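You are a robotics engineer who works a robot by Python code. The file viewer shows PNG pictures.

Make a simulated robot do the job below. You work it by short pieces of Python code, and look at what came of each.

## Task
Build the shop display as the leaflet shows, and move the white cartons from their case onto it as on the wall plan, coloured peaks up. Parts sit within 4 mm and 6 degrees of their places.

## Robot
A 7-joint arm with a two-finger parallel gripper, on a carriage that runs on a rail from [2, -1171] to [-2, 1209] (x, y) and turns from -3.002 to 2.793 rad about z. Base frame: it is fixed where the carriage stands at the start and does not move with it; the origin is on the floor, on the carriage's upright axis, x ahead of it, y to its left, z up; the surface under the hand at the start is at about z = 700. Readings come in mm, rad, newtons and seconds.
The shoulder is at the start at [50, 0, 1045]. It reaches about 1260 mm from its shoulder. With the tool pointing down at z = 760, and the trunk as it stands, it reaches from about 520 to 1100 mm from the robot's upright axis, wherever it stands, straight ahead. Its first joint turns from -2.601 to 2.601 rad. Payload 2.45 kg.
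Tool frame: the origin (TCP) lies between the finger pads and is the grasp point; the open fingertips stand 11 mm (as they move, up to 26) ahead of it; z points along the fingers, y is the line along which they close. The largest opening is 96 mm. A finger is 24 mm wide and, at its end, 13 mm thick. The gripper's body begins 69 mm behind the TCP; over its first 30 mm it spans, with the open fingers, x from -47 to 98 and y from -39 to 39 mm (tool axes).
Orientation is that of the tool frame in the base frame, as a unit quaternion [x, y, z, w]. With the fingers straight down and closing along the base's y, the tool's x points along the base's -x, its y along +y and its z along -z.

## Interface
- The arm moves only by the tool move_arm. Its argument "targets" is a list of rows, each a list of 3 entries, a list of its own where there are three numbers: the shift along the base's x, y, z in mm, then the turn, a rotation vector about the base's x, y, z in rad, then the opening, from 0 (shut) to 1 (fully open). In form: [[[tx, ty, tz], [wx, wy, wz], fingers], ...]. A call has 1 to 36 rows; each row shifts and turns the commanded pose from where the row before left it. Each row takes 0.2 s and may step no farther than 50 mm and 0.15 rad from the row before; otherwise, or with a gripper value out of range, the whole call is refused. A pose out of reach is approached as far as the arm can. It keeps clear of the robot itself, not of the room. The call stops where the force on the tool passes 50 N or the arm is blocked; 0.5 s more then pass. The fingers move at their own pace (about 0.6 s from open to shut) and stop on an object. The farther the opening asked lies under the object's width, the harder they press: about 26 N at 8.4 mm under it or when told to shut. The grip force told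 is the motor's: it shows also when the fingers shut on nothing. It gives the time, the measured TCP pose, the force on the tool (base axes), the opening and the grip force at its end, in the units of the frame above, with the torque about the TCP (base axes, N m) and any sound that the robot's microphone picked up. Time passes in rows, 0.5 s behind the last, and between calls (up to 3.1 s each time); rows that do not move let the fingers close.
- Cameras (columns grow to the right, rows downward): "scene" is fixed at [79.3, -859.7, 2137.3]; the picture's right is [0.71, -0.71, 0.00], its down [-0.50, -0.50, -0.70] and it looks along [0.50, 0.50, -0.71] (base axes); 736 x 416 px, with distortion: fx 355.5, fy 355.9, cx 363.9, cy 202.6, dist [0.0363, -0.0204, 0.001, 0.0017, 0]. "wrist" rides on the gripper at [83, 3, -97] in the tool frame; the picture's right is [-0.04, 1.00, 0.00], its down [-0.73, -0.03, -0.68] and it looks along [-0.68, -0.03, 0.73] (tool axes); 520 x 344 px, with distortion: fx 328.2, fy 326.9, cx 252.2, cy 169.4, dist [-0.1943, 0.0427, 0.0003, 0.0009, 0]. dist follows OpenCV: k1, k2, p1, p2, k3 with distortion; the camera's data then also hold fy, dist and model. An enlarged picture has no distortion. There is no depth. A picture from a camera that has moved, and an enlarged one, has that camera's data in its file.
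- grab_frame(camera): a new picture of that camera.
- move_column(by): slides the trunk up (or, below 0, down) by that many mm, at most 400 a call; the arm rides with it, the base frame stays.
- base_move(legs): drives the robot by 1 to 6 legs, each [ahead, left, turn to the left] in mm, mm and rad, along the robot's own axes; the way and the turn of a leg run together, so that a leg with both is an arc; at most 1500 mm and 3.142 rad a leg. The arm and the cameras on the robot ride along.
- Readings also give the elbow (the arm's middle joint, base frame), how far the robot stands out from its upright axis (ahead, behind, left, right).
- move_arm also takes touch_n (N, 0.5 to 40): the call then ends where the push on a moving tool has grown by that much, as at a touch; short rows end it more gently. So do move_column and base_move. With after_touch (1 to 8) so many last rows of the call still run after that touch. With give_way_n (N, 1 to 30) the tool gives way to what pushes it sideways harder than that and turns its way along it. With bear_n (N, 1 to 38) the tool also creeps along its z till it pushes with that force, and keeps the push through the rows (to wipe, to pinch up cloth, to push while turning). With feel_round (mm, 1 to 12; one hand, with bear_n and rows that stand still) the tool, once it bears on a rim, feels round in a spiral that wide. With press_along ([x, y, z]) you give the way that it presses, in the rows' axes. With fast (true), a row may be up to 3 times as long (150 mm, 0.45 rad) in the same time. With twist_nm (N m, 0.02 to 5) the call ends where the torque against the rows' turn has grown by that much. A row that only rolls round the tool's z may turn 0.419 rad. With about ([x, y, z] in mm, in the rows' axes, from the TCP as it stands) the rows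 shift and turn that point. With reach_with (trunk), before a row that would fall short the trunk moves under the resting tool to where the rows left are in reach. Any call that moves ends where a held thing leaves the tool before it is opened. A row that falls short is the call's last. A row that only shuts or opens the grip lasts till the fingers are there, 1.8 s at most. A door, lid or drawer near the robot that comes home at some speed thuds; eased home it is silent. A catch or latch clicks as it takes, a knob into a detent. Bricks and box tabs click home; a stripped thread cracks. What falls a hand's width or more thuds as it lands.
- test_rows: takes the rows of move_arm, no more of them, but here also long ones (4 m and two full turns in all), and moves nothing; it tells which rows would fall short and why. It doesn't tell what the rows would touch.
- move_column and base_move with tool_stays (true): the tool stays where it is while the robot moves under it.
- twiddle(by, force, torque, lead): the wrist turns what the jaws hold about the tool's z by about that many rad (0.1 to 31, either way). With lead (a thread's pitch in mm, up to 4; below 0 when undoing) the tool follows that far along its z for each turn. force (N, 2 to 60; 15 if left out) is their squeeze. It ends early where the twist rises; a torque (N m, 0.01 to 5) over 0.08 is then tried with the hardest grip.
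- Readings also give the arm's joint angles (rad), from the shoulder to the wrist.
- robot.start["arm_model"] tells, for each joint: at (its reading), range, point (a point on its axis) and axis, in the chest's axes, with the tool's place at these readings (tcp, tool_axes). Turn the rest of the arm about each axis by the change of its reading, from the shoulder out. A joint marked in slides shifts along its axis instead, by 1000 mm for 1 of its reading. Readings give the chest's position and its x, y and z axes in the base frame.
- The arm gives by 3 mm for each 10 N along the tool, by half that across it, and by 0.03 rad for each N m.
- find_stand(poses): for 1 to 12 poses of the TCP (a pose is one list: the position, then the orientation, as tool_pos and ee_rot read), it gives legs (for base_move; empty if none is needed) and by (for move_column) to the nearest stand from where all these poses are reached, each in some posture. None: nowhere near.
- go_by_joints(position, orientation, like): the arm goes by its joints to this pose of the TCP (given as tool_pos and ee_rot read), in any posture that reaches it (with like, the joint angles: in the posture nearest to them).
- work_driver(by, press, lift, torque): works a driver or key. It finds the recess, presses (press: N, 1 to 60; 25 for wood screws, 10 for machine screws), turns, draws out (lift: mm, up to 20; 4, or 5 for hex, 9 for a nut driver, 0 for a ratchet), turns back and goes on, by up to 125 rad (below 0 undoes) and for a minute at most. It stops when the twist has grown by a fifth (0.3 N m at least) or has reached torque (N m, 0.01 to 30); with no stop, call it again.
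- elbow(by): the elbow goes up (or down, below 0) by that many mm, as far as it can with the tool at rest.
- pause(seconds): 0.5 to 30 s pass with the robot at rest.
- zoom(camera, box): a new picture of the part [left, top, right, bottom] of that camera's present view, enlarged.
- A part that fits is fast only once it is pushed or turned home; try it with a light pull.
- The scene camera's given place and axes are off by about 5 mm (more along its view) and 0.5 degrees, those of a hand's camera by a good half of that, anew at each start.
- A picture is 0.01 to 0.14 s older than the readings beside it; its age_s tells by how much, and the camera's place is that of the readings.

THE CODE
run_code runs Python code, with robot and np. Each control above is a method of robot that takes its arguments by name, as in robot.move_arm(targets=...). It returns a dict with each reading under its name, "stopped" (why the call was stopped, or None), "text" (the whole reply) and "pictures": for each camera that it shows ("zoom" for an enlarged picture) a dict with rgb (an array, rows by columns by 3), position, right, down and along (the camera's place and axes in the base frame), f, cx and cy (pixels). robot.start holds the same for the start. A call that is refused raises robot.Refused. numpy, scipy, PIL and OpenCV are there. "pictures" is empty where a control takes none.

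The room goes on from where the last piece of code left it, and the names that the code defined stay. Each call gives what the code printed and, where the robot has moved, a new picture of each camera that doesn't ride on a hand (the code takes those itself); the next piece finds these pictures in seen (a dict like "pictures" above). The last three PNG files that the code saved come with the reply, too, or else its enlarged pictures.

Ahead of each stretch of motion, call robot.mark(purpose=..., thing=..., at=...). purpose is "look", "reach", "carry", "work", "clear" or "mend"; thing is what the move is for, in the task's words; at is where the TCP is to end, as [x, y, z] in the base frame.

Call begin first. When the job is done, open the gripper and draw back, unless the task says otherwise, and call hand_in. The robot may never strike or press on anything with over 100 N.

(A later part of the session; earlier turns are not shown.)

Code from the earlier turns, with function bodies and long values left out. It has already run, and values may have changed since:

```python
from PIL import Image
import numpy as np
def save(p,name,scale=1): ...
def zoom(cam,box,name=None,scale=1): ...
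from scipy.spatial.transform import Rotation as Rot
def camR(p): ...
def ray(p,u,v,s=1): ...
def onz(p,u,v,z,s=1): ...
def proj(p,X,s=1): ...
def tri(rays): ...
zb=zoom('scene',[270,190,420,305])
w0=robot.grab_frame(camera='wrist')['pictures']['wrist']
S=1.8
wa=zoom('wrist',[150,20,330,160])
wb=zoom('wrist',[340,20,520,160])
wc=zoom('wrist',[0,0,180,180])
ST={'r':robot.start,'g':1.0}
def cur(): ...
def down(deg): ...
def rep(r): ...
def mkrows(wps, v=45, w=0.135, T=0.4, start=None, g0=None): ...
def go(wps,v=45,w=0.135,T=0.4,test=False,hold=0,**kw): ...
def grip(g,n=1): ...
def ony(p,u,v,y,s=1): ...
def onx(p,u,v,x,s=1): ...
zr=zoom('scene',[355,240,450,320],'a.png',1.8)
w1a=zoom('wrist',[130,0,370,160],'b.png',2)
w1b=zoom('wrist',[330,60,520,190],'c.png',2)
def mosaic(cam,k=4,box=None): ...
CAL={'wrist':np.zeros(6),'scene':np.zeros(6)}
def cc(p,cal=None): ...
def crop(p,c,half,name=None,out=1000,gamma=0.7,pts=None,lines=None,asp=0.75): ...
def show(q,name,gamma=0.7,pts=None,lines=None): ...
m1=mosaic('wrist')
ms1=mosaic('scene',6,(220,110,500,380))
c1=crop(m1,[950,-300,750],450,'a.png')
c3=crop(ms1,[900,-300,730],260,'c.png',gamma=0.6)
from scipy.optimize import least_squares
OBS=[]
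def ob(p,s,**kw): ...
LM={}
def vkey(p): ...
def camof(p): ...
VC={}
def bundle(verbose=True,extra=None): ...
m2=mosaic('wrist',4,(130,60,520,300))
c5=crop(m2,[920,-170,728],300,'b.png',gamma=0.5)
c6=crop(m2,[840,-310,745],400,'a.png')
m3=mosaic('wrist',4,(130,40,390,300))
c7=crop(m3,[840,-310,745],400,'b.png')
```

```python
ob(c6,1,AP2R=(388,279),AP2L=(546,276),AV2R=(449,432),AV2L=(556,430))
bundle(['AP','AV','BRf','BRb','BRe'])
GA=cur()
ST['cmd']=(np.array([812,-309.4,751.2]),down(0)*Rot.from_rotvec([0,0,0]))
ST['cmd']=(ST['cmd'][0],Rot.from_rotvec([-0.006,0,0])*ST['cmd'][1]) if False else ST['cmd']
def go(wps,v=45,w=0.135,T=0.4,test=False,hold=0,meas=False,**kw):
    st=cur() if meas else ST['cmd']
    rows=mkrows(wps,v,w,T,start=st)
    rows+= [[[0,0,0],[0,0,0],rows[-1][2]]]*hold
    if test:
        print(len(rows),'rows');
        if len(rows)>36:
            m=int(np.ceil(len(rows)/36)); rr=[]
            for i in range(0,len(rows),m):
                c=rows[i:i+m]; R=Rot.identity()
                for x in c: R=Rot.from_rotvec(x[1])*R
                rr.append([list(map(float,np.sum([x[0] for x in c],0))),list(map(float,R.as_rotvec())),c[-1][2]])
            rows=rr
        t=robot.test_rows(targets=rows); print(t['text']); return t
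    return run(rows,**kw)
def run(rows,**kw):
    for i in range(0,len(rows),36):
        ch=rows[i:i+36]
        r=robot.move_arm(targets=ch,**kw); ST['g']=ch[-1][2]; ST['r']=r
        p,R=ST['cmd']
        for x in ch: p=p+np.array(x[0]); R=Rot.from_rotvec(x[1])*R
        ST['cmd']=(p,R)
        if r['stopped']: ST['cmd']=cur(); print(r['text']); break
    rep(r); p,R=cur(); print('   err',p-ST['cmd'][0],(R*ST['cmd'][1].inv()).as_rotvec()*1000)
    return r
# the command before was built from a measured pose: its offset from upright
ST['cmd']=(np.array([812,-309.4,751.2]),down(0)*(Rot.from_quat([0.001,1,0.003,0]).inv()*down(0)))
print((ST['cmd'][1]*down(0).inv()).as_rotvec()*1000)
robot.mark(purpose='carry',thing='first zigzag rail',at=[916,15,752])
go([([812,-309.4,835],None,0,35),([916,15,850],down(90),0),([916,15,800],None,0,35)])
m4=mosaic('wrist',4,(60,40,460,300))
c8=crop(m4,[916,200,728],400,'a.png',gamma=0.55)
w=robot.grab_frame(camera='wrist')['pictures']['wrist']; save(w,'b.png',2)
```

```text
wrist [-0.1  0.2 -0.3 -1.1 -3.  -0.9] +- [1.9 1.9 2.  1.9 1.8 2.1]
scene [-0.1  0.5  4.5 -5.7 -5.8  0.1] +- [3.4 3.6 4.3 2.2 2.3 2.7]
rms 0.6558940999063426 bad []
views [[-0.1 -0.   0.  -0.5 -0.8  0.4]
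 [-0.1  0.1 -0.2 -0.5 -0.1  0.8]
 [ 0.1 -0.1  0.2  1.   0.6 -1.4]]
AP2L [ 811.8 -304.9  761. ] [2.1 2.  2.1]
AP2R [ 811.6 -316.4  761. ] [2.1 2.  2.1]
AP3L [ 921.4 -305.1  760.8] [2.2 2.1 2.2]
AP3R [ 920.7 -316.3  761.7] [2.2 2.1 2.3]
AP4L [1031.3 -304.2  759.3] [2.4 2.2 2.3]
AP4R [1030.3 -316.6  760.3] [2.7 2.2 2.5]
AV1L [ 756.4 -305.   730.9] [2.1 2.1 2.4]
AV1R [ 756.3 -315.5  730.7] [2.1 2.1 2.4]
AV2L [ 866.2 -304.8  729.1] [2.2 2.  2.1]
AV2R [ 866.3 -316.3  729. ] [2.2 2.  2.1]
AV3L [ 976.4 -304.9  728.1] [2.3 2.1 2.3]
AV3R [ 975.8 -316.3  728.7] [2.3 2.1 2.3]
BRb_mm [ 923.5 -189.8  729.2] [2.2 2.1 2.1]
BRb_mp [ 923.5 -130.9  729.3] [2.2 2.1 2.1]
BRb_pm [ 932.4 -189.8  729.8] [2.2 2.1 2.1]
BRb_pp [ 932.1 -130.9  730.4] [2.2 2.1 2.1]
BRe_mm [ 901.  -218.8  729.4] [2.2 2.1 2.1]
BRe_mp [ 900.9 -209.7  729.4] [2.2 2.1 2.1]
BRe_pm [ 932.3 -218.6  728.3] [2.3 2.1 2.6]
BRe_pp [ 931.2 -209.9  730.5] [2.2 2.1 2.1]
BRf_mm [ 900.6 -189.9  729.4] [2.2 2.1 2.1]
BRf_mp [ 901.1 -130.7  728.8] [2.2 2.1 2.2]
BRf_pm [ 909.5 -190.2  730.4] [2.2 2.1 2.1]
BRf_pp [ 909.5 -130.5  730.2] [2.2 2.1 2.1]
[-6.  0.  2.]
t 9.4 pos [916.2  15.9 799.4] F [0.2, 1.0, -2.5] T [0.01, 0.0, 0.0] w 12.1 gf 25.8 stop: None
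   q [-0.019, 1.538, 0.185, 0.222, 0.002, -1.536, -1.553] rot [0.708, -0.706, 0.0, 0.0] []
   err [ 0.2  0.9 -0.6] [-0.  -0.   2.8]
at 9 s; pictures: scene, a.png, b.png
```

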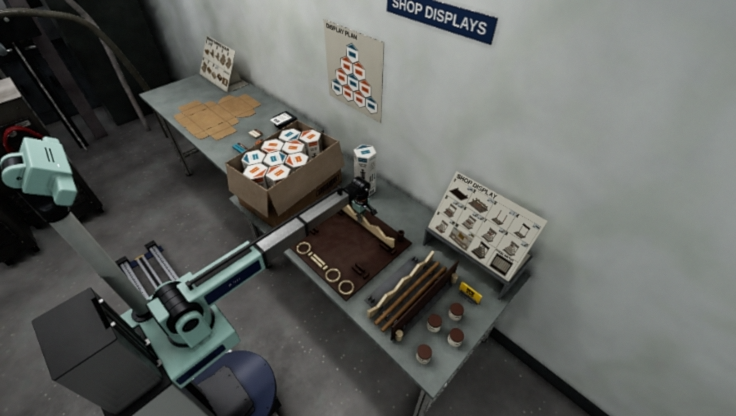

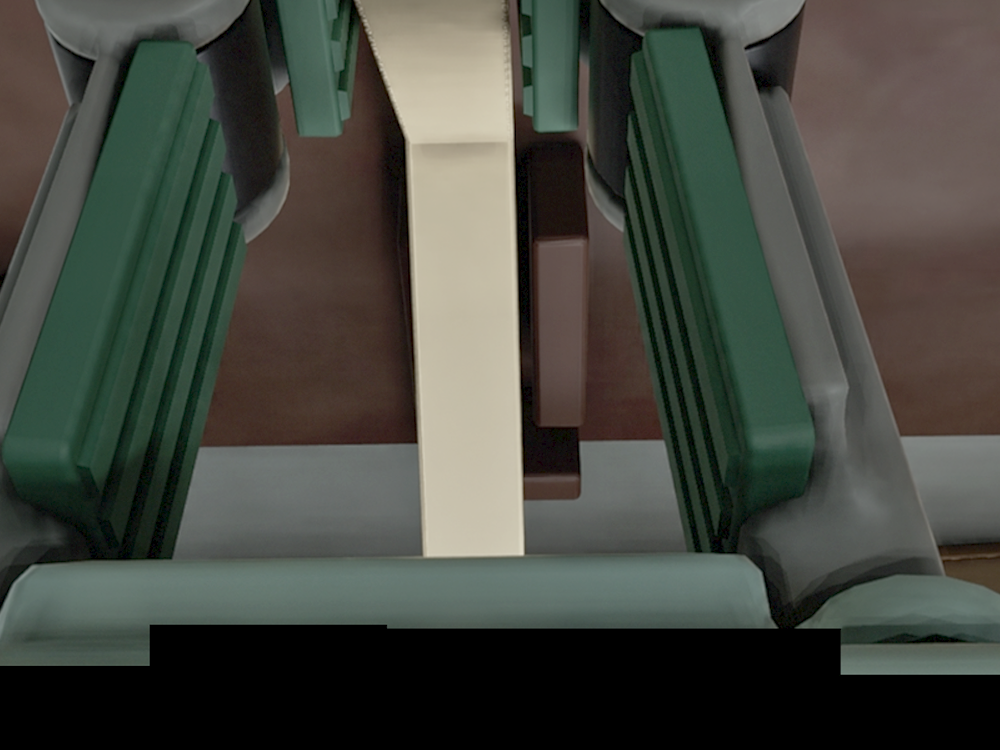

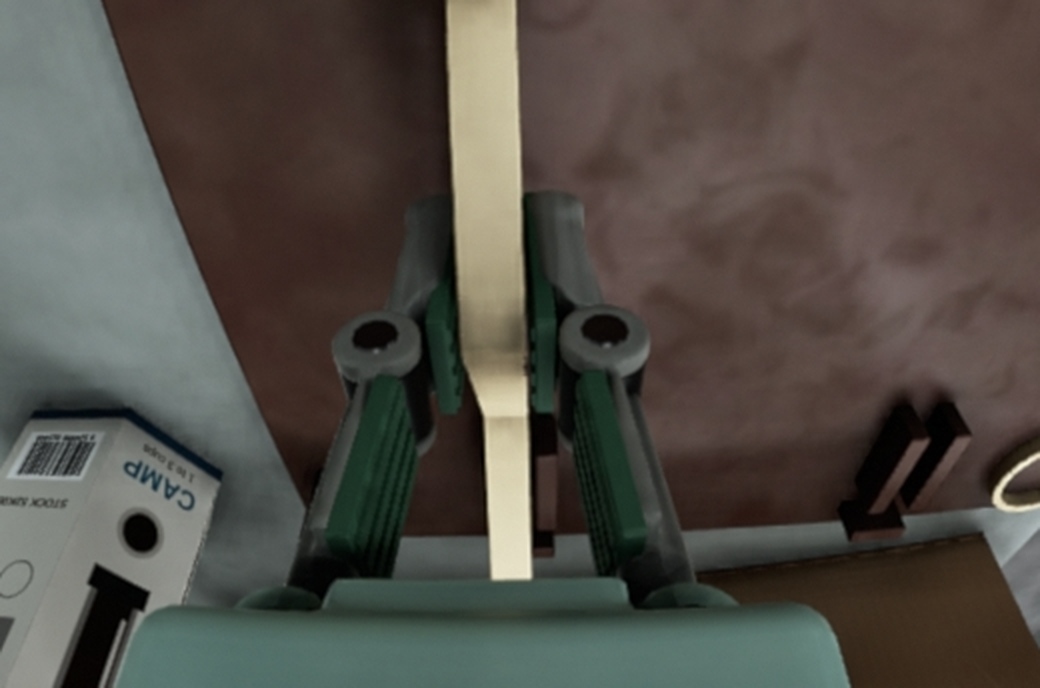

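```python
for n,uv in dict(pm=(533,237),mm=(589,236),mp=(585,425),pp=(538,427),e_mm=(581,474),e_mp=(580,498)).items(): print(n,onz(cc(c8),*uv,729.5))
for n,uv in dict(pm=(319,265),mm=(313,262),ppp=(299,335)).items(): pass
print('wb', [onz(cc(wb),*uv,729.5,S) for uv in [(316,265),(461,261),(457,281),(313,285),(302,314),(441,311),(437,329),(299,334),(508,260),(483,329)]])
def held(P,G0,G1=None):
    G1=G1 or cur(); return G1[0]+(G1[1]*G0[1].inv()).apply(np.array(P)-G0[0])
railA=np.array([[591.3,-310.6,761],[1031.3,-310.6,761]])
print(held(railA,GA))
ms2=mosaic('scene',6,(290,170,420,290))
c9=crop(ms2,[916,-190,745],110,'a.png',gamma=0.55,pts=[LM[k] for k in LM if k.startswith('BR')]+list(held([[591.3,-316.6,761],[591.3,-304.6,761]],GA)))
c10=crop(ms2,[916,200,745],110,'b.png',gamma=0.55,pts=list(held([[1031.3,-316.6,761],[1031.3,-304.6,761]],GA)))
m4b=mosaic('wrist',4,(390,170,520,300))
c11=crop(m4b,[740,200,728],200,'c.png',gamma=0.55)
```

```text
pm [909.4 155.4 729.5]
mm [899.9 155.4 729.5]
mp [899.8 215.8 729.5]
pp [908.9 216.3 729.5]
e_mm [900.3 234.5 729.5]
e_mp [900.4 244.3 729.5]
wb [array([899.8, 150.1, 729.5]), array([900.4, 210.7, 729.5]), array([909.4, 212.4, 729.5]), array([908.8, 151.5, 729.5]), array([922.1, 150.6, 729.5]), array([923.1, 210.6, 729.5]), array([931.6, 211.9, 729.5]), array([931.7, 152. , 729.5]), array([900.8, 230.3, 729.5]), array([932.4, 232.1, 729.5])]
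[[ 918.4 -206.4  808.7]
 [ 916.3  233.6  809.6]]
at 9 s; pictures: a.png, b.png, c.png
```

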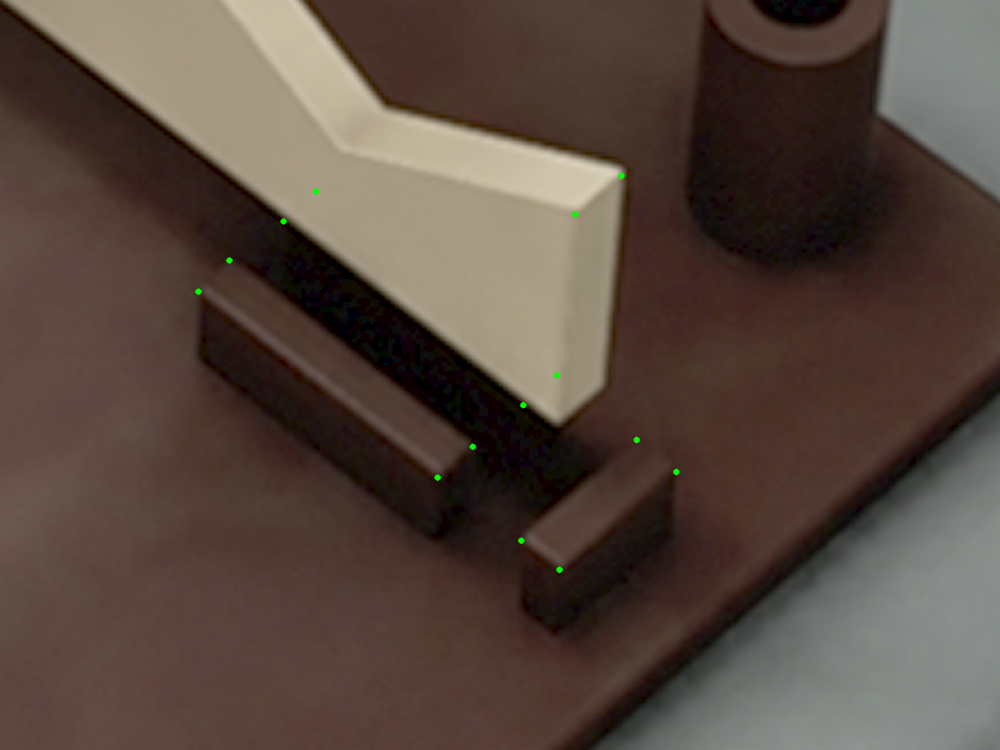

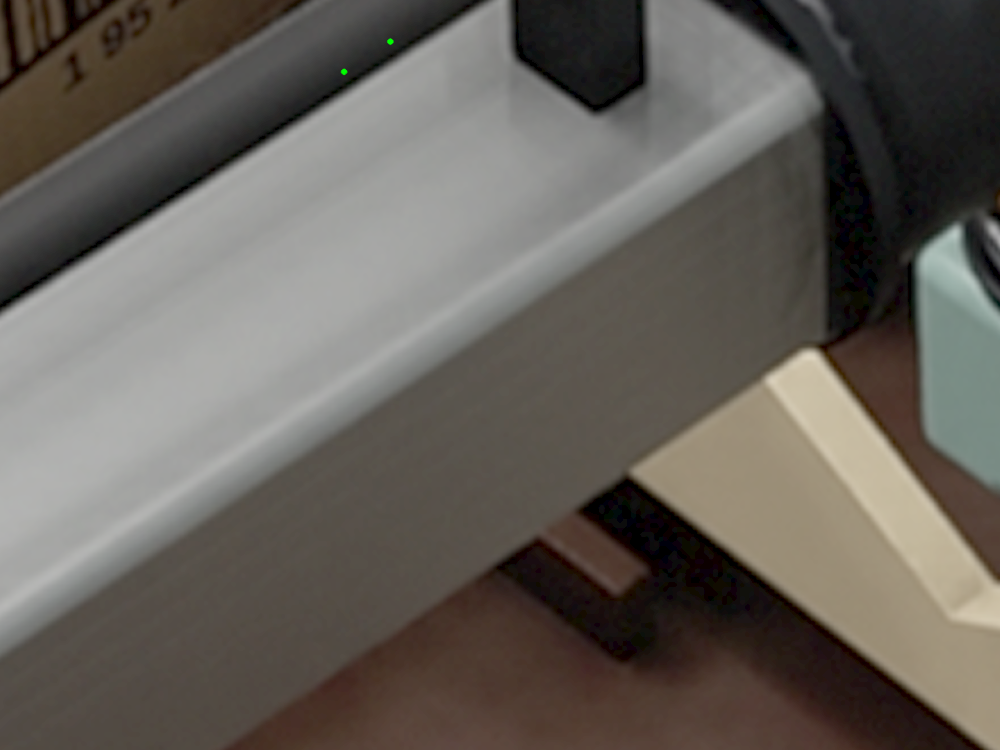

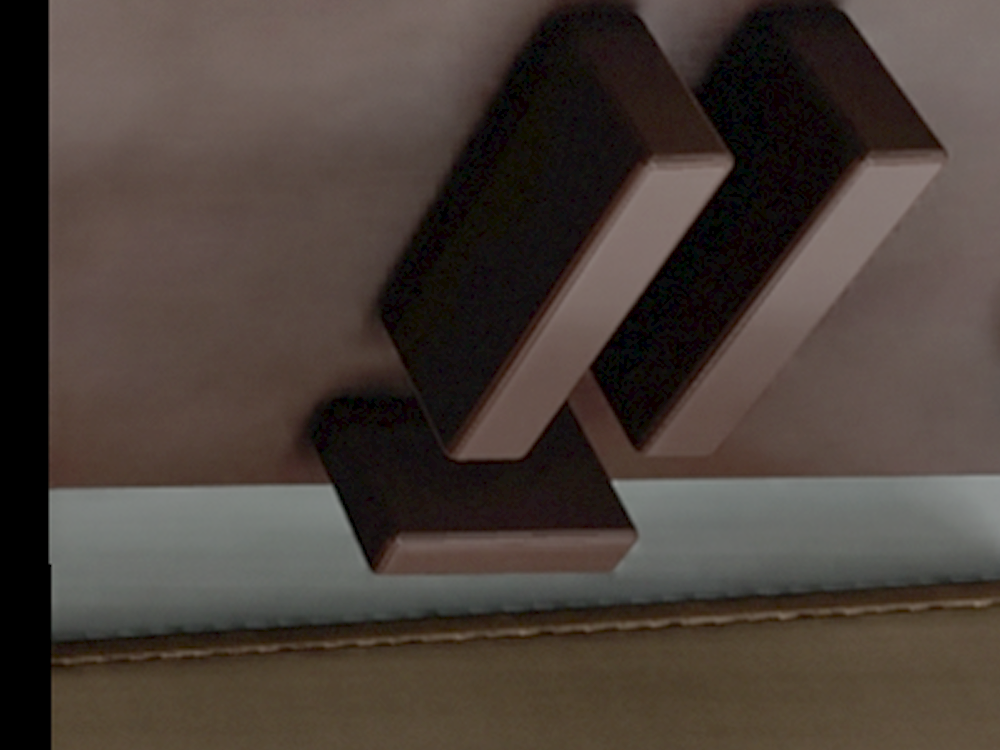

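```python
print([onz(cc(c11),*uv,729.5) for uv in [(650,157),(734,156),(527,459),(448,461),(865,153),(947,152),(711,455),(638,456),(395,535),(638,532),(616,571),(374,575)]])
c12=crop(ms1,[916,195,729],70,'a.png',gamma=0.5)
zb['cam']='scene'
c13=crop(zb,[740,195,729],50,'b.png',gamma=0.5)
c14=crop(ms2,[740,-175,729],80,'c.png',gamma=0.5)
```

```text
[array([741.3, 155.6, 729.5]), array([732.3, 155.7, 729.5]), array([731.2, 216.7, 729.5]), array([740.8, 216.8, 729.5]), array([718.6, 155.6, 729.5]), array([709.9, 155.8, 729.5]), array([708.8, 216.4, 729.5]), array([717.7, 216.4, 729.5]), array([741.1, 234.7, 729.5]), array([710.2, 234.9, 729.5]), array([709. , 244.9, 729.5]), array([740.3, 245. , 729.5])]
at 9 s; pictures: a.png, b.png, c.png
```

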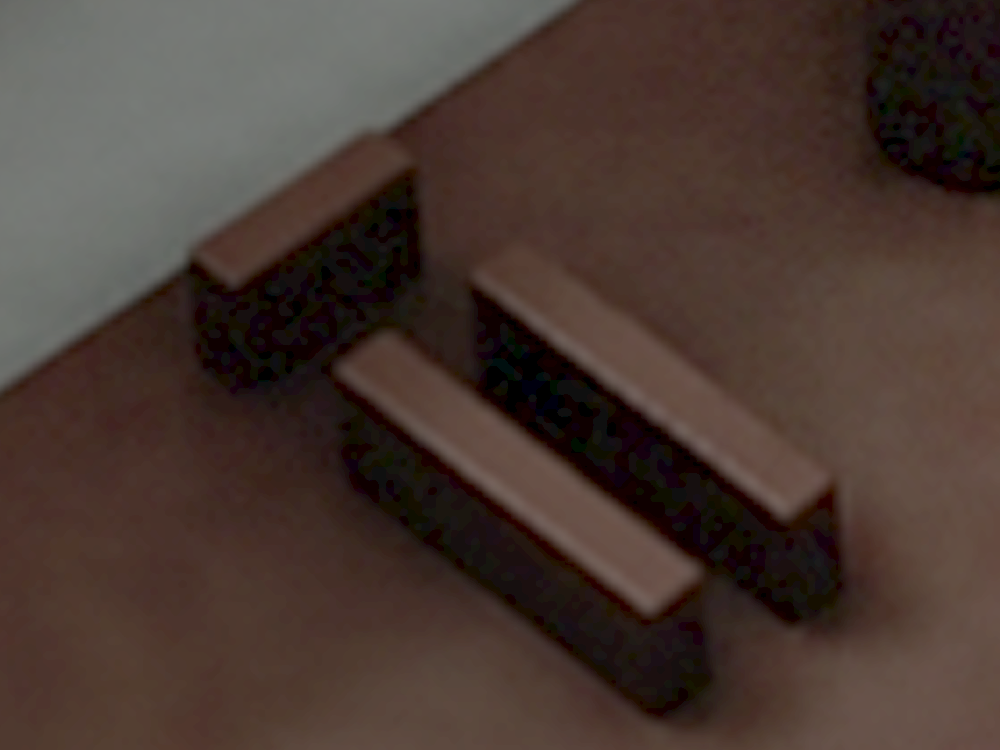

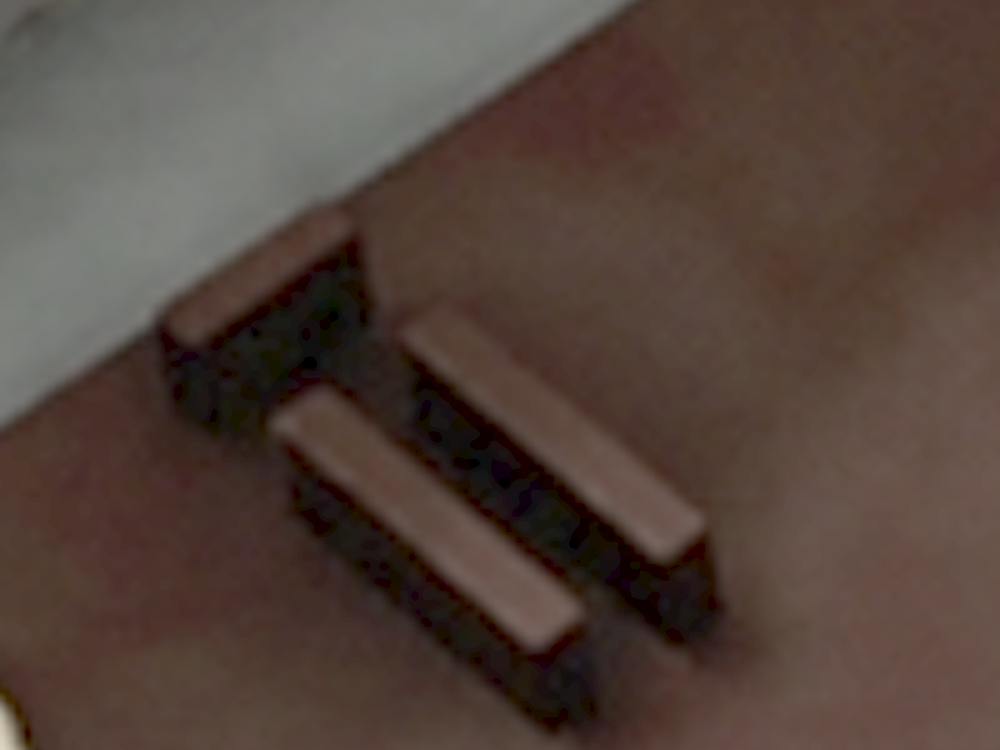

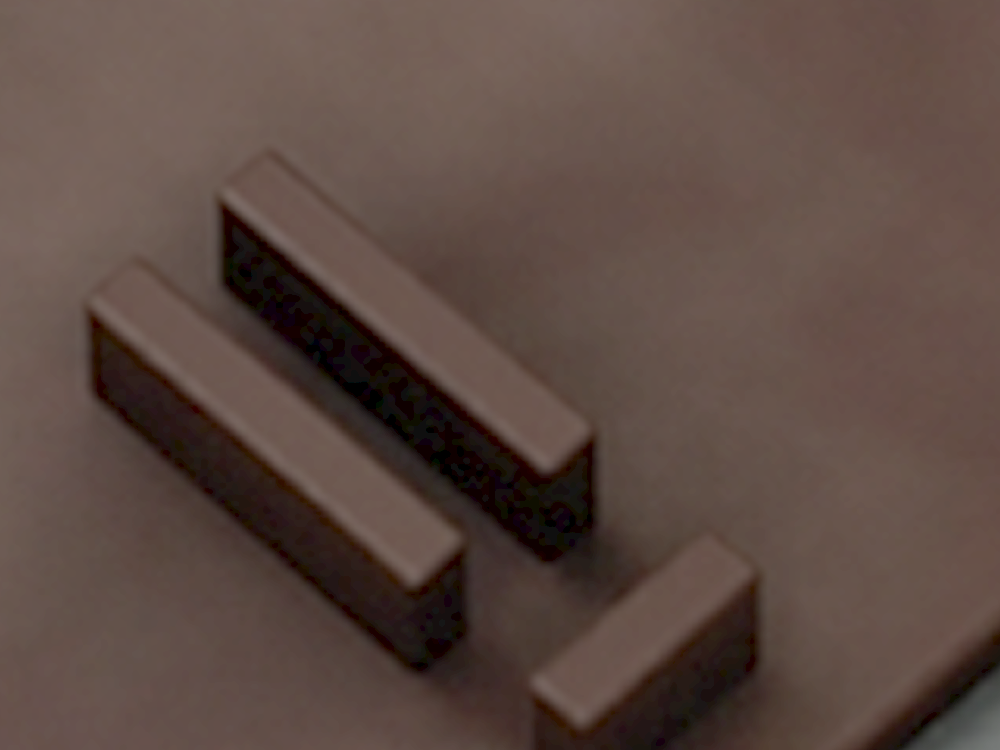

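```python
ob(c8,1,BLf_pm=(533,237),BLf_mm=(589,236),BLf_mp=(585,426),BLf_pp=(538,427),BLe_mm=(581,474),BLe_mp=(580,499))
ob(wb,S,BLf_mm=(316,265),BLf_mp=(461,261),BLf_pp=(457,281),BLf_pm=(313,285),BLb_mm=(302,314),BLb_mp=(441,311),BLb_pp=(437,329),BLb_pm=(299,334),BLe_mm=(508,260),BLe_pm=(483,329))
ob(c12,1,BLf_mp=(331,368),BLf_pp=(388,326),BLf_pm=(708,572),BLf_mm=(650,619),BLb_mp=(469,275),BLb_pp=(523,238),BLb_pm=(838,477),BLb_mm=(783,523),BLe_mp=(188,254),BLe_mm=(233,290),BLe_pm=(416,163),BLe_pp=(372,128))
ob(c11,1,FLb_pm=(650,157),FLb_mm=(734,156),FLb_mp=(527,459),FLb_pp=(448,461),FLf_pm=(865,153),FLf_mm=(947,152),FLf_mp=(711,455),FLf_pp=(638,456),FLe_pm=(395,535),FLe_mm=(638,532),FLe_mp=(616,571),FLe_pp=(374,575))
ob(c13,1,FLf_mp=(266,423),FLf_pp=(323,383),FLf_pm=(588,613),FLf_mm=(533,656),FLb_mp=(396,335),FLb_pp=(448,298),FLb_pm=(710,520),FLb_mm=(660,566),FLe_mp=(158,315),FLe_mm=(198,349),FLe_pm=(360,228),FLe_pp=(322,198))
def extra(X):
    z=np.array([X[k][2] for k in X if k[:2] in('BL','BR','FL','FR')]); 
    zp_=np.array([X[k][2] for k in X if k[:2] in('AP','BP')]); zv=np.array([X[k][2] for k in X if k[:2] in('AV','BV')])
    return np.r_[(z-z.mean())/0.5,(zp_-zp_.mean())/0.5,(zv-zv.mean())/0.5]
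bundle(['AP','BP2','BR','BL','FL'],extra)
zt=np.mean([LM[k][2] for k in LM if k[:2] in('BL','BR','FL')]); print(zt)
print([onz(cc(c14),*uv,zt) for uv in [(86,301),(135,256),(466,541),(415,592),(218,193),(268,148),(596,428),(545,477),(529,683),(711,532),(760,572),(580,733)]])
```

```text
wrist [ 1.6 -1.4 -2.4 -1.4 -2.8 -1.2] +- [0.7 1.6 1.7 1.4 1.6 1.9]
scene [ 0.5  2.6  2.  -4.5 -8.2 -1.5] +- [3.1 3.2 3.1 1.8 1.8 2.2]
rms 0.6231358209571682 bad []
views [[-0.  -0.   0.  -0.6 -0.6  0.5]
 [-0.1  0.1 -0.3 -0.9  0.   0.6]
 [ 0.1 -0.1  0.2  0.9  0.5 -1.5]
 [-0.  -0.1  0.   0.4 -0.3 -0. ]]
AP2L [ 809.6 -303.1  761.2] [0.8 0.7 2.3]
AP2R [ 809.5 -314.6  761.2] [0.8 0.7 2.4]
AP3L [ 919.3 -303.2  761.2] [0.9 0.8 2.4]
AP3R [ 919.1 -314.5  761.4] [0.9 0.8 2.4]
AP4L [1028.  -302.1  760.9] [1.2 1.  2.4]
AP4R [1027.8 -314.6  761.2] [1.3 1.  2.4]
BLb_mm [920.2 152.3 730.1] [1.  0.9 2.4]
BLb_mp [921.1 212.2 730.1] [1.1 1.  2.4]
BLb_pm [929.9 153.6 730.1] [1.  0.9 2.4]
BLb_pp [929.8 213.4 730. ] [1.1 1.  2.4]
BLe_mm [898.6 231.8 730. ] [1.  0.9 2.4]
BLe_mp [898.6 241.4 730.1] [1.  1.2 2.4]
BLe_pm [930.4 233.5 730. ] [1.1 1.  2.4]
BLf_mm [898.  152.1 730.2] [0.8 0.8 2.4]
BLf_mp [898.1 212.2 730.5] [0.9 0.9 2.4]
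BLf_pm [907.5 153.2 729.6] [0.8 0.9 2.4]
BLf_pp [907.2 213.6 730. ] [0.9 0.9 2.4]
BP2L [ 809.6 -353.1  761.3] [0.8 0.7 2.4]
BP2R [ 809.6 -364.3  761.4] [0.8 0.7 2.4]
BRb_mm [ 921.1 -187.8  729.7] [0.7 0.8 2.3]
BRb_mp [ 921.1 -128.9  729.7] [0.7 0.8 2.3]
BRb_pm [ 930.2 -187.8  730.1] [0.7 0.8 2.3]
BRb_pp [ 930.1 -128.6  730.5] [0.7 0.8 2.3]
BRe_mm [ 898.7 -216.8  729.8] [0.7 0.7 2.3]
BRe_mp [ 898.6 -207.8  729.8] [0.7 0.7 2.3]
BRe_pm [ 929.4 -216.5  729.9] [0.8 0.9 2.4]
BRe_pp [ 929.3 -207.8  730.5] [0.7 0.8 2.4]
BRf_mm [ 898.3 -187.9  729.8] [0.7 0.8 2.3]
BRf_mp [ 898.4 -128.9  729.8] [0.7 0.8 2.4]
BRf_pm [ 907.5 -188.   730.5] [0.7 0.8 2.3]
BRf_pp [ 907.3 -128.3  730.3] [0.7 0.8 2.3]
FLb_mm [730.5 153.1 729.8] [1.1 0.8 2.4]
FLb_mp [730.  213.1 730.2] [1.1 1.  2.4]
FLb_pm [739.6 152.9 730. ] [1.  0.8 2.4]
FLb_pp [739.6 213.3 730.3] [1.1 1.  2.4]
FLe_mm [708.8 231.6 730.1] [1.2 1.  2.4]
FLe_mp [708.1 240.8 730.4] [1.2 1.  2.4]
FLe_pm [739.4 232.1 729.9] [1.1 1.  2.4]
FLe_pp [739.  241.5 730.2] [1.1 1.  2.4]
FLf_mm [707.9 153.4 729.6] [1.1 0.8 2.4]
FLf_mp [707.2 213.5 729.9] [1.2 0.9 2.4]
FLf_pm [717.  152.8 730. ] [1.1 0.8 2.4]
FLf_pp [716.6 212.9 730.2] [1.1 0.9 2.4]
730.045115384056
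[array([ 708. , -129.6,  730. ]), array([ 716.9, -129.1,  730. ]), array([ 717. , -188.3,  730. ]), array([ 707.4, -189.2,  730. ]), array([ 730.8, -129.5,  730. ]), array([ 740., -129.,  730.]), array([ 739.9, -187.9,  730. ]), array([ 730.4, -188.5,  730. ]), array([ 708.2, -208.3,  730. ]), array([ 739.3, -208.6,  730. ]), array([ 739.5, -217. ,  730. ]), array([ 707.6, -217.7,  730. ])]
at 9 s; pictures: none, as the robot has not moved
```

```python
dz=cur()[0][2]-GA[0][2]
print([onz(cc(c8),*uv,729.5+dz) for uv in [(407,143),(513,141)]])
for uv in [(424,557),(524,554)]:
    for z in (750,755,761): print(z,onz(cc(c8),*uv,z+dz))
print('right end',[onz(cc(c9),*uv,761.2+dz) for uv in [(575,211),(625,166)]],[onz(cc(c9),*uv,729.5+dz) for uv in [(344,150),(387,105)]])
print('bottom',[ony(cc(c9),*uv,-205.5) for uv in [(560,428),(606,385)]])
print([ (k,LM[k]) for k in LM if k.startswith('AV')])
print(held([[591.3,-309,761],[1028,-309,761]],GA))
```

```text
[array([922.6,  71.6, 777.7]), array([910.5,  71.7, 777.7])]
750 [923.3 129.5 798.2]
755 [922.7 119.5 803.2]
761 [921.9 107.4 809.2]
750 [910.4 129.1 798.2]
755 [910.4 119.1 803.2]
761 [910.4 107.  809.2]
right end [array([ 910.3, -204.3,  809.4]), array([ 923.8, -203.8,  809.4])] [array([ 911.4, -150.5,  777.7]), array([ 924.3, -148.9,  777.7])]
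bottom [array([ 909.8, -205.5,  749.6]), array([ 921.8, -205.5,  750.9])]
[('AV1L', array([ 754.5, -303.7,  729.6])), ('AV1R', array([ 754.4, -314.1,  729.6])), ('AV2L', array([ 864.1, -302.9,  729.3])), ('AV2R', array([ 864.1, -314.5,  729.3])), ('AV3L', array([ 973.7, -302.9,  729.2])), ('AV3R', array([ 973.4, -314.3,  729.4]))]
[[ 916.8 -206.4  808.8]
 [ 914.7  230.3  809.6]]
at 9 s; pictures: none, as the robot has not moved
```

```python
def cropn(p,n,half,name=None,**kw): return crop(p,(n[0]*p['f']+p['cx'],n[1]*p['f']+p['cy']),half*p['f'],name,**kw)
a=cropn(m3,(0,0.08),0.15,out=600);b=cropn(m4,(0,0.08),0.15,out=600);c=cropn(m2,(0,0.08),0.15,out=600)
Image.fromarray(np.hstack([c['rgb'],a['rgb'],b['rgb']])).save('a.png')
print(cc(m3)['position'],cc(m4)['position'],m3['along'],m4['along'], m3['f'],m4['f'])
print(onz(cc(c7),456,432,729.3),onz(cc(c7),560,430,729.3))
```

```text
[ 726.8 -302.3  847. ] [910.5 -68.  896.5] [ 0.7 -0.  -0.7] [ 0.   0.7 -0.7] 1289.5 1279.5
[ 864.4 -314.2  729.3] [ 864.5 -302.6  729.3]
at 9 s; pictures: a.png
```

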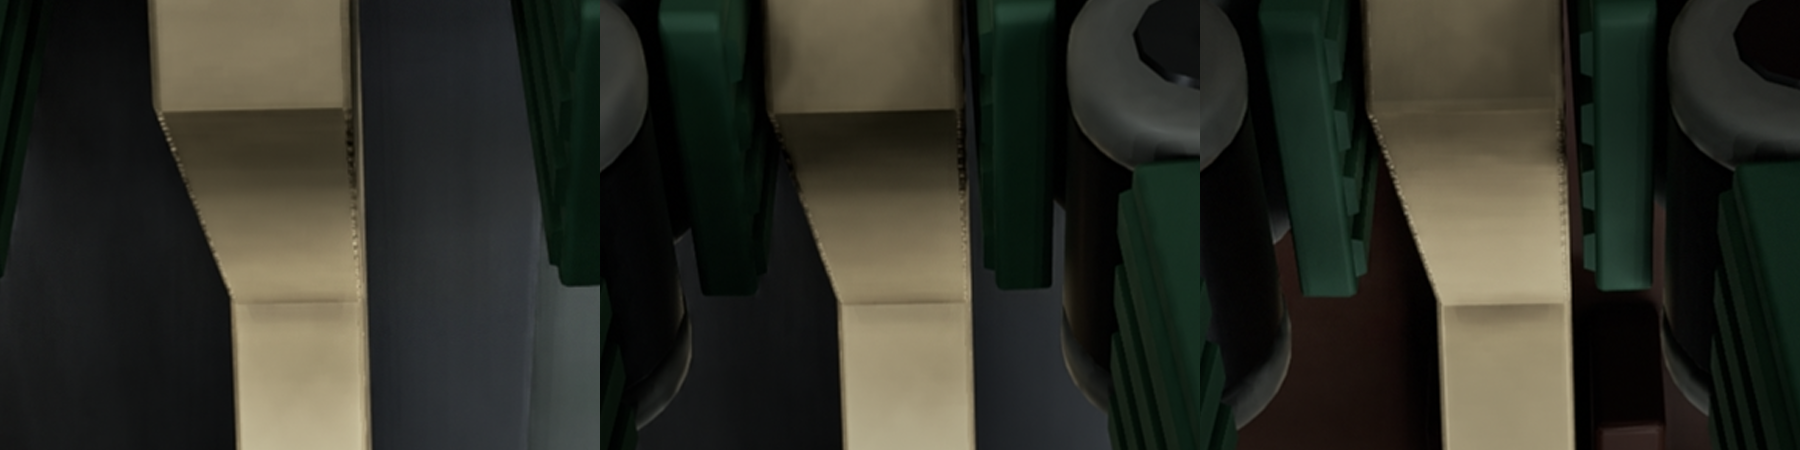

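```python
np.set_printoptions(precision=2,suppress=True,linewidth=160)
w0['tool']=(np.array(robot.start['tool_pos']),Rot.from_quat(robot.start['ee_rot']))
Rref=None
for m in (w0,m1,m2,m3,m4):
    p,R=m['tool']; Rc=R.inv()*Rot.from_matrix(camR(m))
    if Rref is None: Rref=Rc
    print(p,R.inv().apply(m['position']-p),(Rc*Rref.inv()).as_rotvec()*1000)
print(ST['r']['text'])
```

```text
[ 755.5  -91.2 1113.9] [ 83.71   4.83 -96.6 ] [0. 0. 0.]
[ 799.  -301.1  900.8] [ 82.31   4.11 -95.38] [2.76 1.85 0.26]
[ 813.6 -309.4  751.3] [ 84.3    4.66 -94.76] [-1.79  0.17  0.66]
[ 813.6 -309.5  751.2] [ 84.4    4.66 -94.86] [-2.03  0.03  0.66]
[916.2  15.9 799.4] [ 81.29   4.23 -96.3 ] [3.53 0.29 5.14]
clock: 9.4
tool_pos: [916.2, 15.9, 799.4]
ee_rot: [0.708, -0.706, 0.0, 0.0]
contact_force: [0.2, 1.0, -2.5]
ft_torque: [0.01, 0.0, 0.0]
gripper_width: 12.1
finger_force: 25.8
joint angles: [-0.019, 1.538, 0.185, 0.222, 0.002, -1.536, -1.553]
elbow: [817.3, 14.7, 1017.4]
joints allow a turn about the tool's z of: [4.538, -1.396]
trunk travel left (down, up): [-550.0, 160.0]
robot x, y, heading: [-2.1, 1.3, -0.002]
stands out: [953.0, 267.0, 1419.0, 1381.0]
chest position: [-0.2, -0.2, 1044.9]
chest axes: [[1.0, 0.0, -0.0001], [0.0, 1.0, 0.0], [0.0001, 0.0, 1.0]]
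at 9 s; pictures: none, as the robot has not moved
```

```python
Rc0=Rot.from_matrix(camR(w0))
cmds=[(np.array([755.5,-91.2,1113.9]),0),(np.array([800,-300,900]),0),(np.array([812,-309.4,751.2]),0),(np.array([812,-309.4,751.2]),0),(np.array([916,15,800]),90)]
for m,(pc,yaw) in zip((w0,m1,m2,m3,m4),cmds):
    Rc=Rot.from_matrix(camR(m)); d=(Rc*(Rot.from_euler('z',yaw,degrees=True)*Rc0).inv())
    Rt=d*down(yaw)
    print('cam rot',d.as_rotvec()*1000,'read rot',(m['tool'][1]*down(yaw).inv()).as_rotvec()*1000,'| camTCP-cmd',m['position']-Rt.apply([83,4.5,-96])-pc,'read-cmd',m['tool'][0]-pc)
print(m4['right'].tolist(),m4['position'].tolist())
```

```text
cam rot [0. 0. 0.] read rot [ 0.  0. -2.] | camTCP-cmd [-0.7  0.5  0.6] read-cmd [0. 0. 0.]
cam rot [ 3.25  1.85 -0.25] read rot [ 6.  0. -2.] | camTCP-cmd [-0.48 -1.61  0.03] read-cmd [-1.  -1.1  0.8]
cam rot [-4.21  2.17 -0.66] read rot [-6.  2. -2.] | camTCP-cmd [ 0.29  0.44 -1.16] read-cmd [1.6 0.  0.1]
cam rot [-3.97  2.03 -0.66] read rot [-6.  2. -2.] | camTCP-cmd [ 0.2   0.36 -1.15] read-cmd [ 1.6 -0.1  0. ]
cam rot [-0.29 -3.53 -0.31] read rot [-0.   -0.    2.83] | camTCP-cmd [ 1.06  2.57 -0.31] read-cmd [ 0.2  0.9 -0.6]
[-0.9993, 0.0398, -0.0036] [912.2, -65.4, 895.7]
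at 9 s; pictures: none, as the robot has not moved
```

```python
def cpose(p):
    q=cc(p); return np.array(q['position']),Rot.from_matrix(camR(q))
GA=cpose(m3)
E=held([[591.3,-308.4,761.2],[1028,-308.4,761.2],[591.3,-308.4,704],[1028,-308.4,704],[864.4,-308.4,729.3]],GA,cpose(m4)); print(E)
P=held([[591.3,y,z] for y in(-302.4,-314.4) for z in (761.2,704)]+[[645.9,y,729.4] for y in(-302.4,-314.4)],GA,cpose(m4))
c9=crop(ms2,[916,-190,765],90,'a.png',gamma=0.55,pts=P)
```

```text
[[ 916.51 -203.35  810.46]
 [ 916.36  233.35  811.22]
 [ 916.49 -203.25  753.26]
 [ 916.33  233.45  754.02]
 [ 916.4    69.8   779.03]]
at 9 s; pictures: a.png
```

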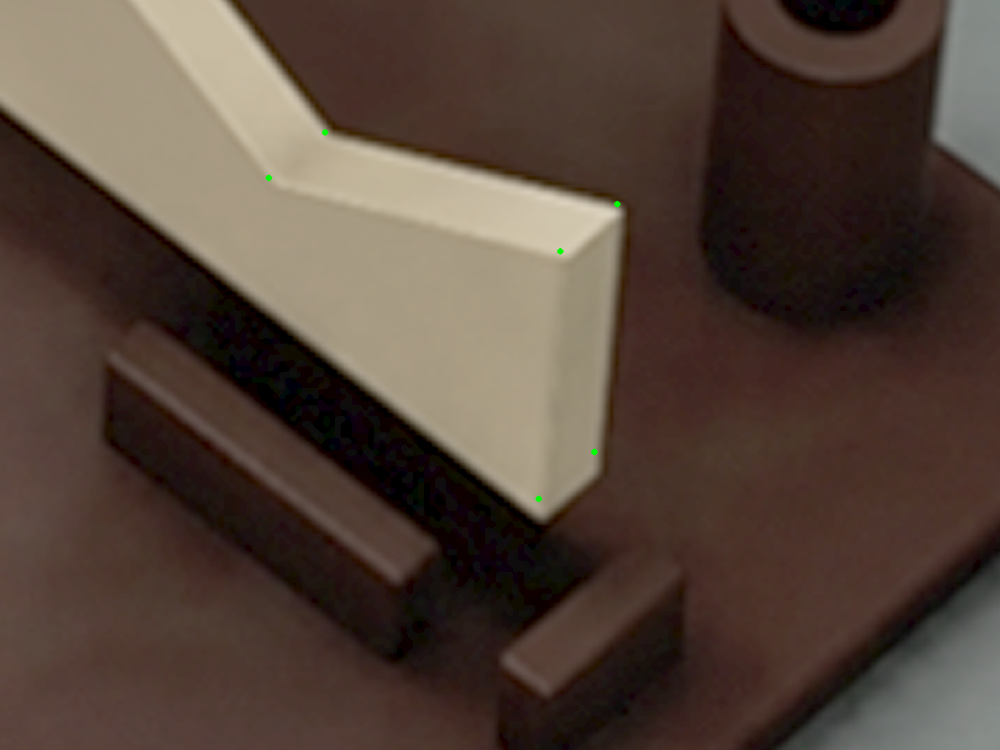

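```python
OFFS=[]
def frame():
    w=robot.grab_frame(camera='wrist')['pictures']['wrist']; w['cam']='wrist'; w['tool']=cur(); 
    p,R=w['tool']; c=(R.inv().apply(w['position']-p),R.inv()*Rot.from_matrix(camR(w)))
    if not OFFS or np.abs(OFFS[-1][0]-c[0]).max()>0.25: OFFS.append(c)
    return w
for m in (w0,m1,m2,m4):
    p,R=m['tool']; OFFS.append((R.inv().apply(m['position']-p),R.inv()*Rot.from_matrix(camR(m))))
def tpose(w=None):
    w=w or frame(); o=np.mean([x[0] for x in OFFS],0); Rm=Rot.concatenate([x[1] for x in OFFS]).mean()
    R=Rot.from_matrix(camR(w))*Rm.inv(); return np.array(w['position'])-R.apply(o),R
def rel(d,dR=None,g=None,v=30,**kw):
    p,R=ST['cmd']; return go([(p+np.array(d,float),R if dR is None else Rot.from_rotvec(dR)*R,g,v)],**kw)
rel([-2.2,-2.8,-16],T=0.2)
railpts=[[590.2,-308.4,701.5],[1029,-308.4,701.5]]
print(held(railpts,GA,cpose(frame())))
```

```text
t 10.4 pos [913.1  13.5 784.3] F [0.4, -0.1, -1.4] T [0.01, 0.01, -0.01] w 12.1 gf 25.9 stop: None
   q [-0.014, 1.52, 0.185, 0.22, 0.002, -1.518, -1.557] rot [0.708, -0.706, 0.0, 0.0] []
   err [-0.7  1.3  0.3] [-0.   -0.    2.83]
[[ 915.   -208.53  735.05]
 [ 914.66  230.27  736.78]]
at 10 s; pictures: scene
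```

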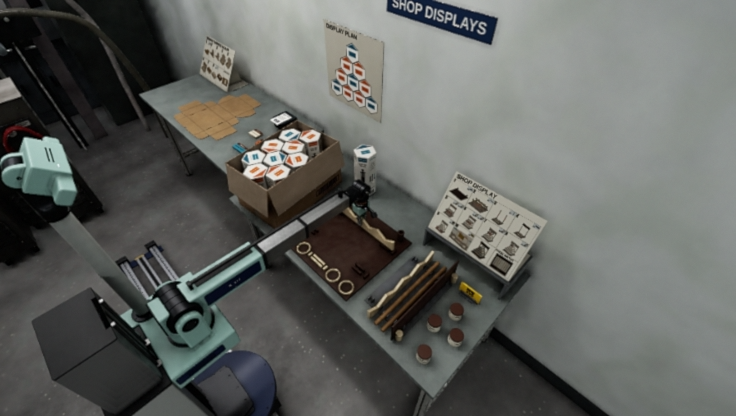

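```python
p,R=ST['cmd']
r=go([(p+[-0.5,1.1,-3],R,0,6),(p+[-0.5,1.1,-36],R,0,5)],T=0.01,touch_n=7)
print(held(railpts,GA,cpose(frame())))
z=zoom('scene',[372,225,412,260],'a.png',1.5)
z=zoom('wrist',[200,170,340,300],'b.png',1.5)
```

```text
clock: 12.4
tool_pos: [913.9, 14.2, 759.5]
ee_rot: [0.708, -0.706, 0.001, 0.0]
contact_force: [1.1, 0.9, 0.9]
ft_torque: [-0.01, -0.03, 0.0]
gripper_width: 12.1
finger_force: 26.0
joint angles: [-0.016, 1.491, 0.185, 0.22, 0.0, -1.489, -1.555]
elbow: [813.5, 10.6, 984.3]
joints allow a turn about the tool's z of: [4.538, -1.396]
trunk travel left (down, up): [-550.0, 160.0]
robot x, y, heading: [-2.1, 1.3, -0.002]
stands out: [951.0, 267.0, 1419.0, 1381.0]
chest position: [-0.3, -0.2, 1044.8]
chest axes: [[1.0, 0.0, 0.0], [0.0, 1.0, 0.0], [0.0, 0.0, 1.0]]
stopped in row 8: the force on the tool changed by as much as was asked; the commanded pose now lies on the row's line, as far along as the tool got
t 12.4 pos [913.9  14.2 759.5] F [1.1, 0.9, 0.9] T [-0.01, -0.03, 0.0] w 12.1 gf 26.0 stop: stopped in row 8: the force on the tool changed by as much as was asked; the commanded pose now lies on the row's line, as far along as the tool got
   q [-0.016, 1.491, 0.185, 0.22, 0.0, -1.489, -1.555] rot [0.708, -0.706, 0.001, 0.0] []
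   err [0. 0. 0.] [0. 0. 0.]
[[ 913.12 -207.79  710.08]
 [ 913.2   231.01  710.43]]
at 12 s; pictures: scene, a.png, b.png
```

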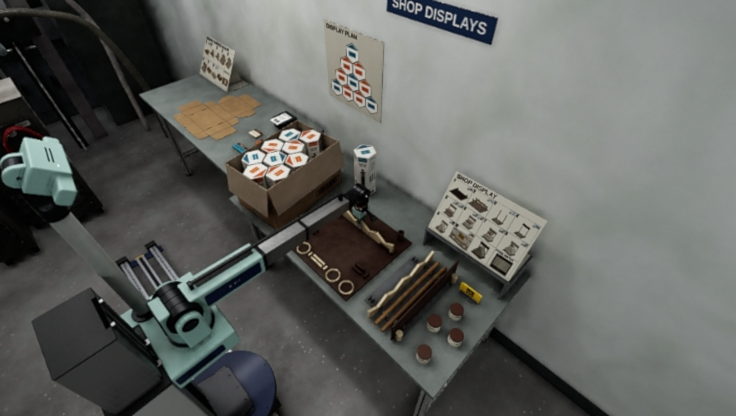

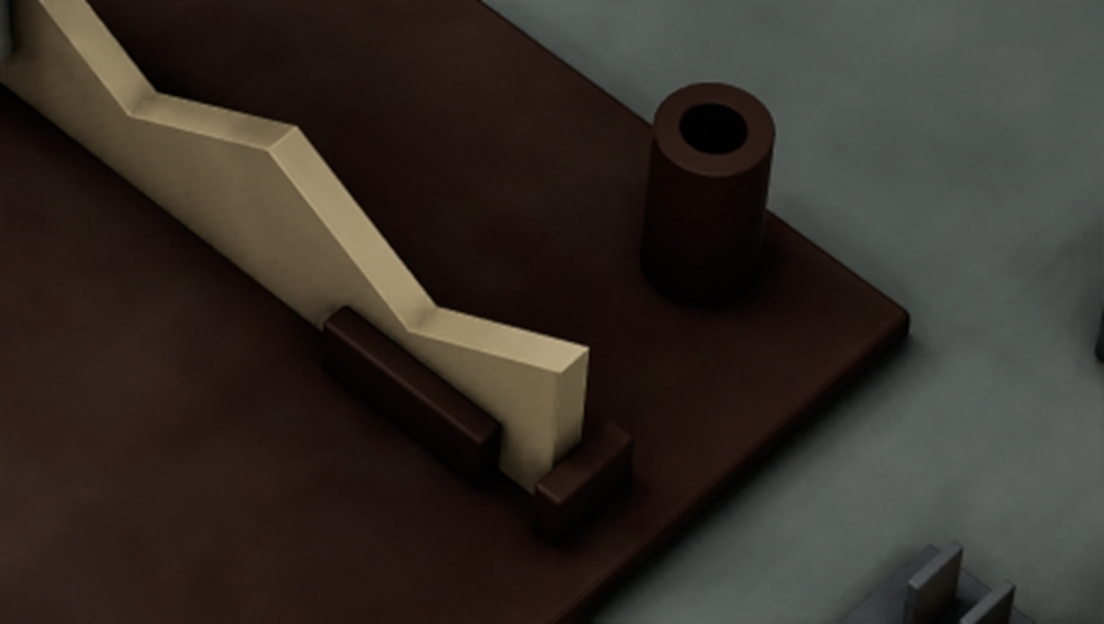

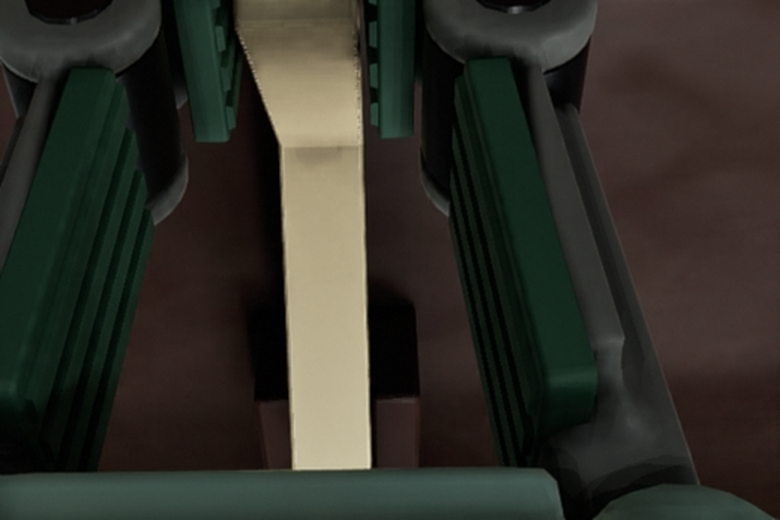

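```python
import re
def run(rows,quiet=False,**kw):
    for i in range(0,len(rows),36):
        ch=rows[i:i+36]
        r=robot.move_arm(targets=ch,**kw); ST['g']=ch[-1][2]; ST['r']=r
        p,R=ST['cmd']; k=len(ch)
        if r['stopped']:
            m=re.search(r'row (\d+)',r['stopped']); k=int(m.group(1))-1 if m else 0
        for x in ch[:k]: p=p+np.array(x[0]); R=Rot.from_rotvec(x[1])*R
        if r['stopped']:
            if "row's line" in r['stopped'] and np.linalg.norm(ch[k][0])>1e-3:
                d=np.array(ch[k][0]); d/=np.linalg.norm(d); p=p+d*((tpose()[0]-p)@d); ST['g']=ch[k][2]
            else: p,R=tpose(); print(r['text'])
        ST['cmd']=(p,R)
        if r['stopped']: break
    p,R=tpose()
    print('t %.1f'%r['clock'],'read',r['tool_pos'],'true',p,'err',p-ST['cmd'][0],(R*ST['cmd'][1].inv()).as_rotvec()*1000)
    print('   F',r['contact_force'],'T',r['ft_torque'],'w',r['gripper_width'],'gf',r['finger_force'],'q',r['joint angles'],'stop:',r['stopped'],[l for l in r['text'].split('\n') if 'sound' in l or 'hear' in l or 'micro' in l or 'short' in l])
    return r
def grip(g,n=1): return run([[[0,0,0],[0,0,0],float(g)]]*n)
ST['cmd']=(np.array([913.3,13.3,759.5]),down(90))
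robot.mark(purpose='clear',thing='first zigzag rail',at=[913,13,830])
grip(0.33)
robot.mark(purpose='reach',thing='second zigzag rail',at=[809.6,-358.7,752])
go([([913.3,13.3,835],None,0.33),([809.6,-358.7,835],down(0),0.33),([809.6,-358.7,752],None,0.33,35)])
mB=mosaic('wrist',4,(160,100,340,280))
cB=crop(mB,[840,-358,745],300,'a.png',pts=[LM[k] for k in LM if k[:2] in('BP','BV')])
```

```text
t 13.2 read [913.6, 13.5, 759.7] true [914.38  13.03 760.91] err [ 1.08 -0.27  1.41] [ 1.04 -1.93  1.56]
   F [-0.2, 0.3, 0.1] T [0.0, 0.01, -0.01] w 31.6 gf 0.0 q [-0.016, 1.491, 0.185, 0.222, 0.0, -1.489, -1.557] stop: None []
t 17.3 read [808.9, -357.8, 753.3] true [ 809.29 -357.01  753.46] err [-0.31  1.69  1.46] [-0.81  2.76  0.22]
   F [0.0, 0.4, -0.1] T [0.04, -0.01, 0.03] w 31.6 gf 0.0 q [0.44, 1.48, 0.176, 0.208, -0.002, -1.484, -0.438] stop: None []
at 17 s; pictures: scene, a.png
```

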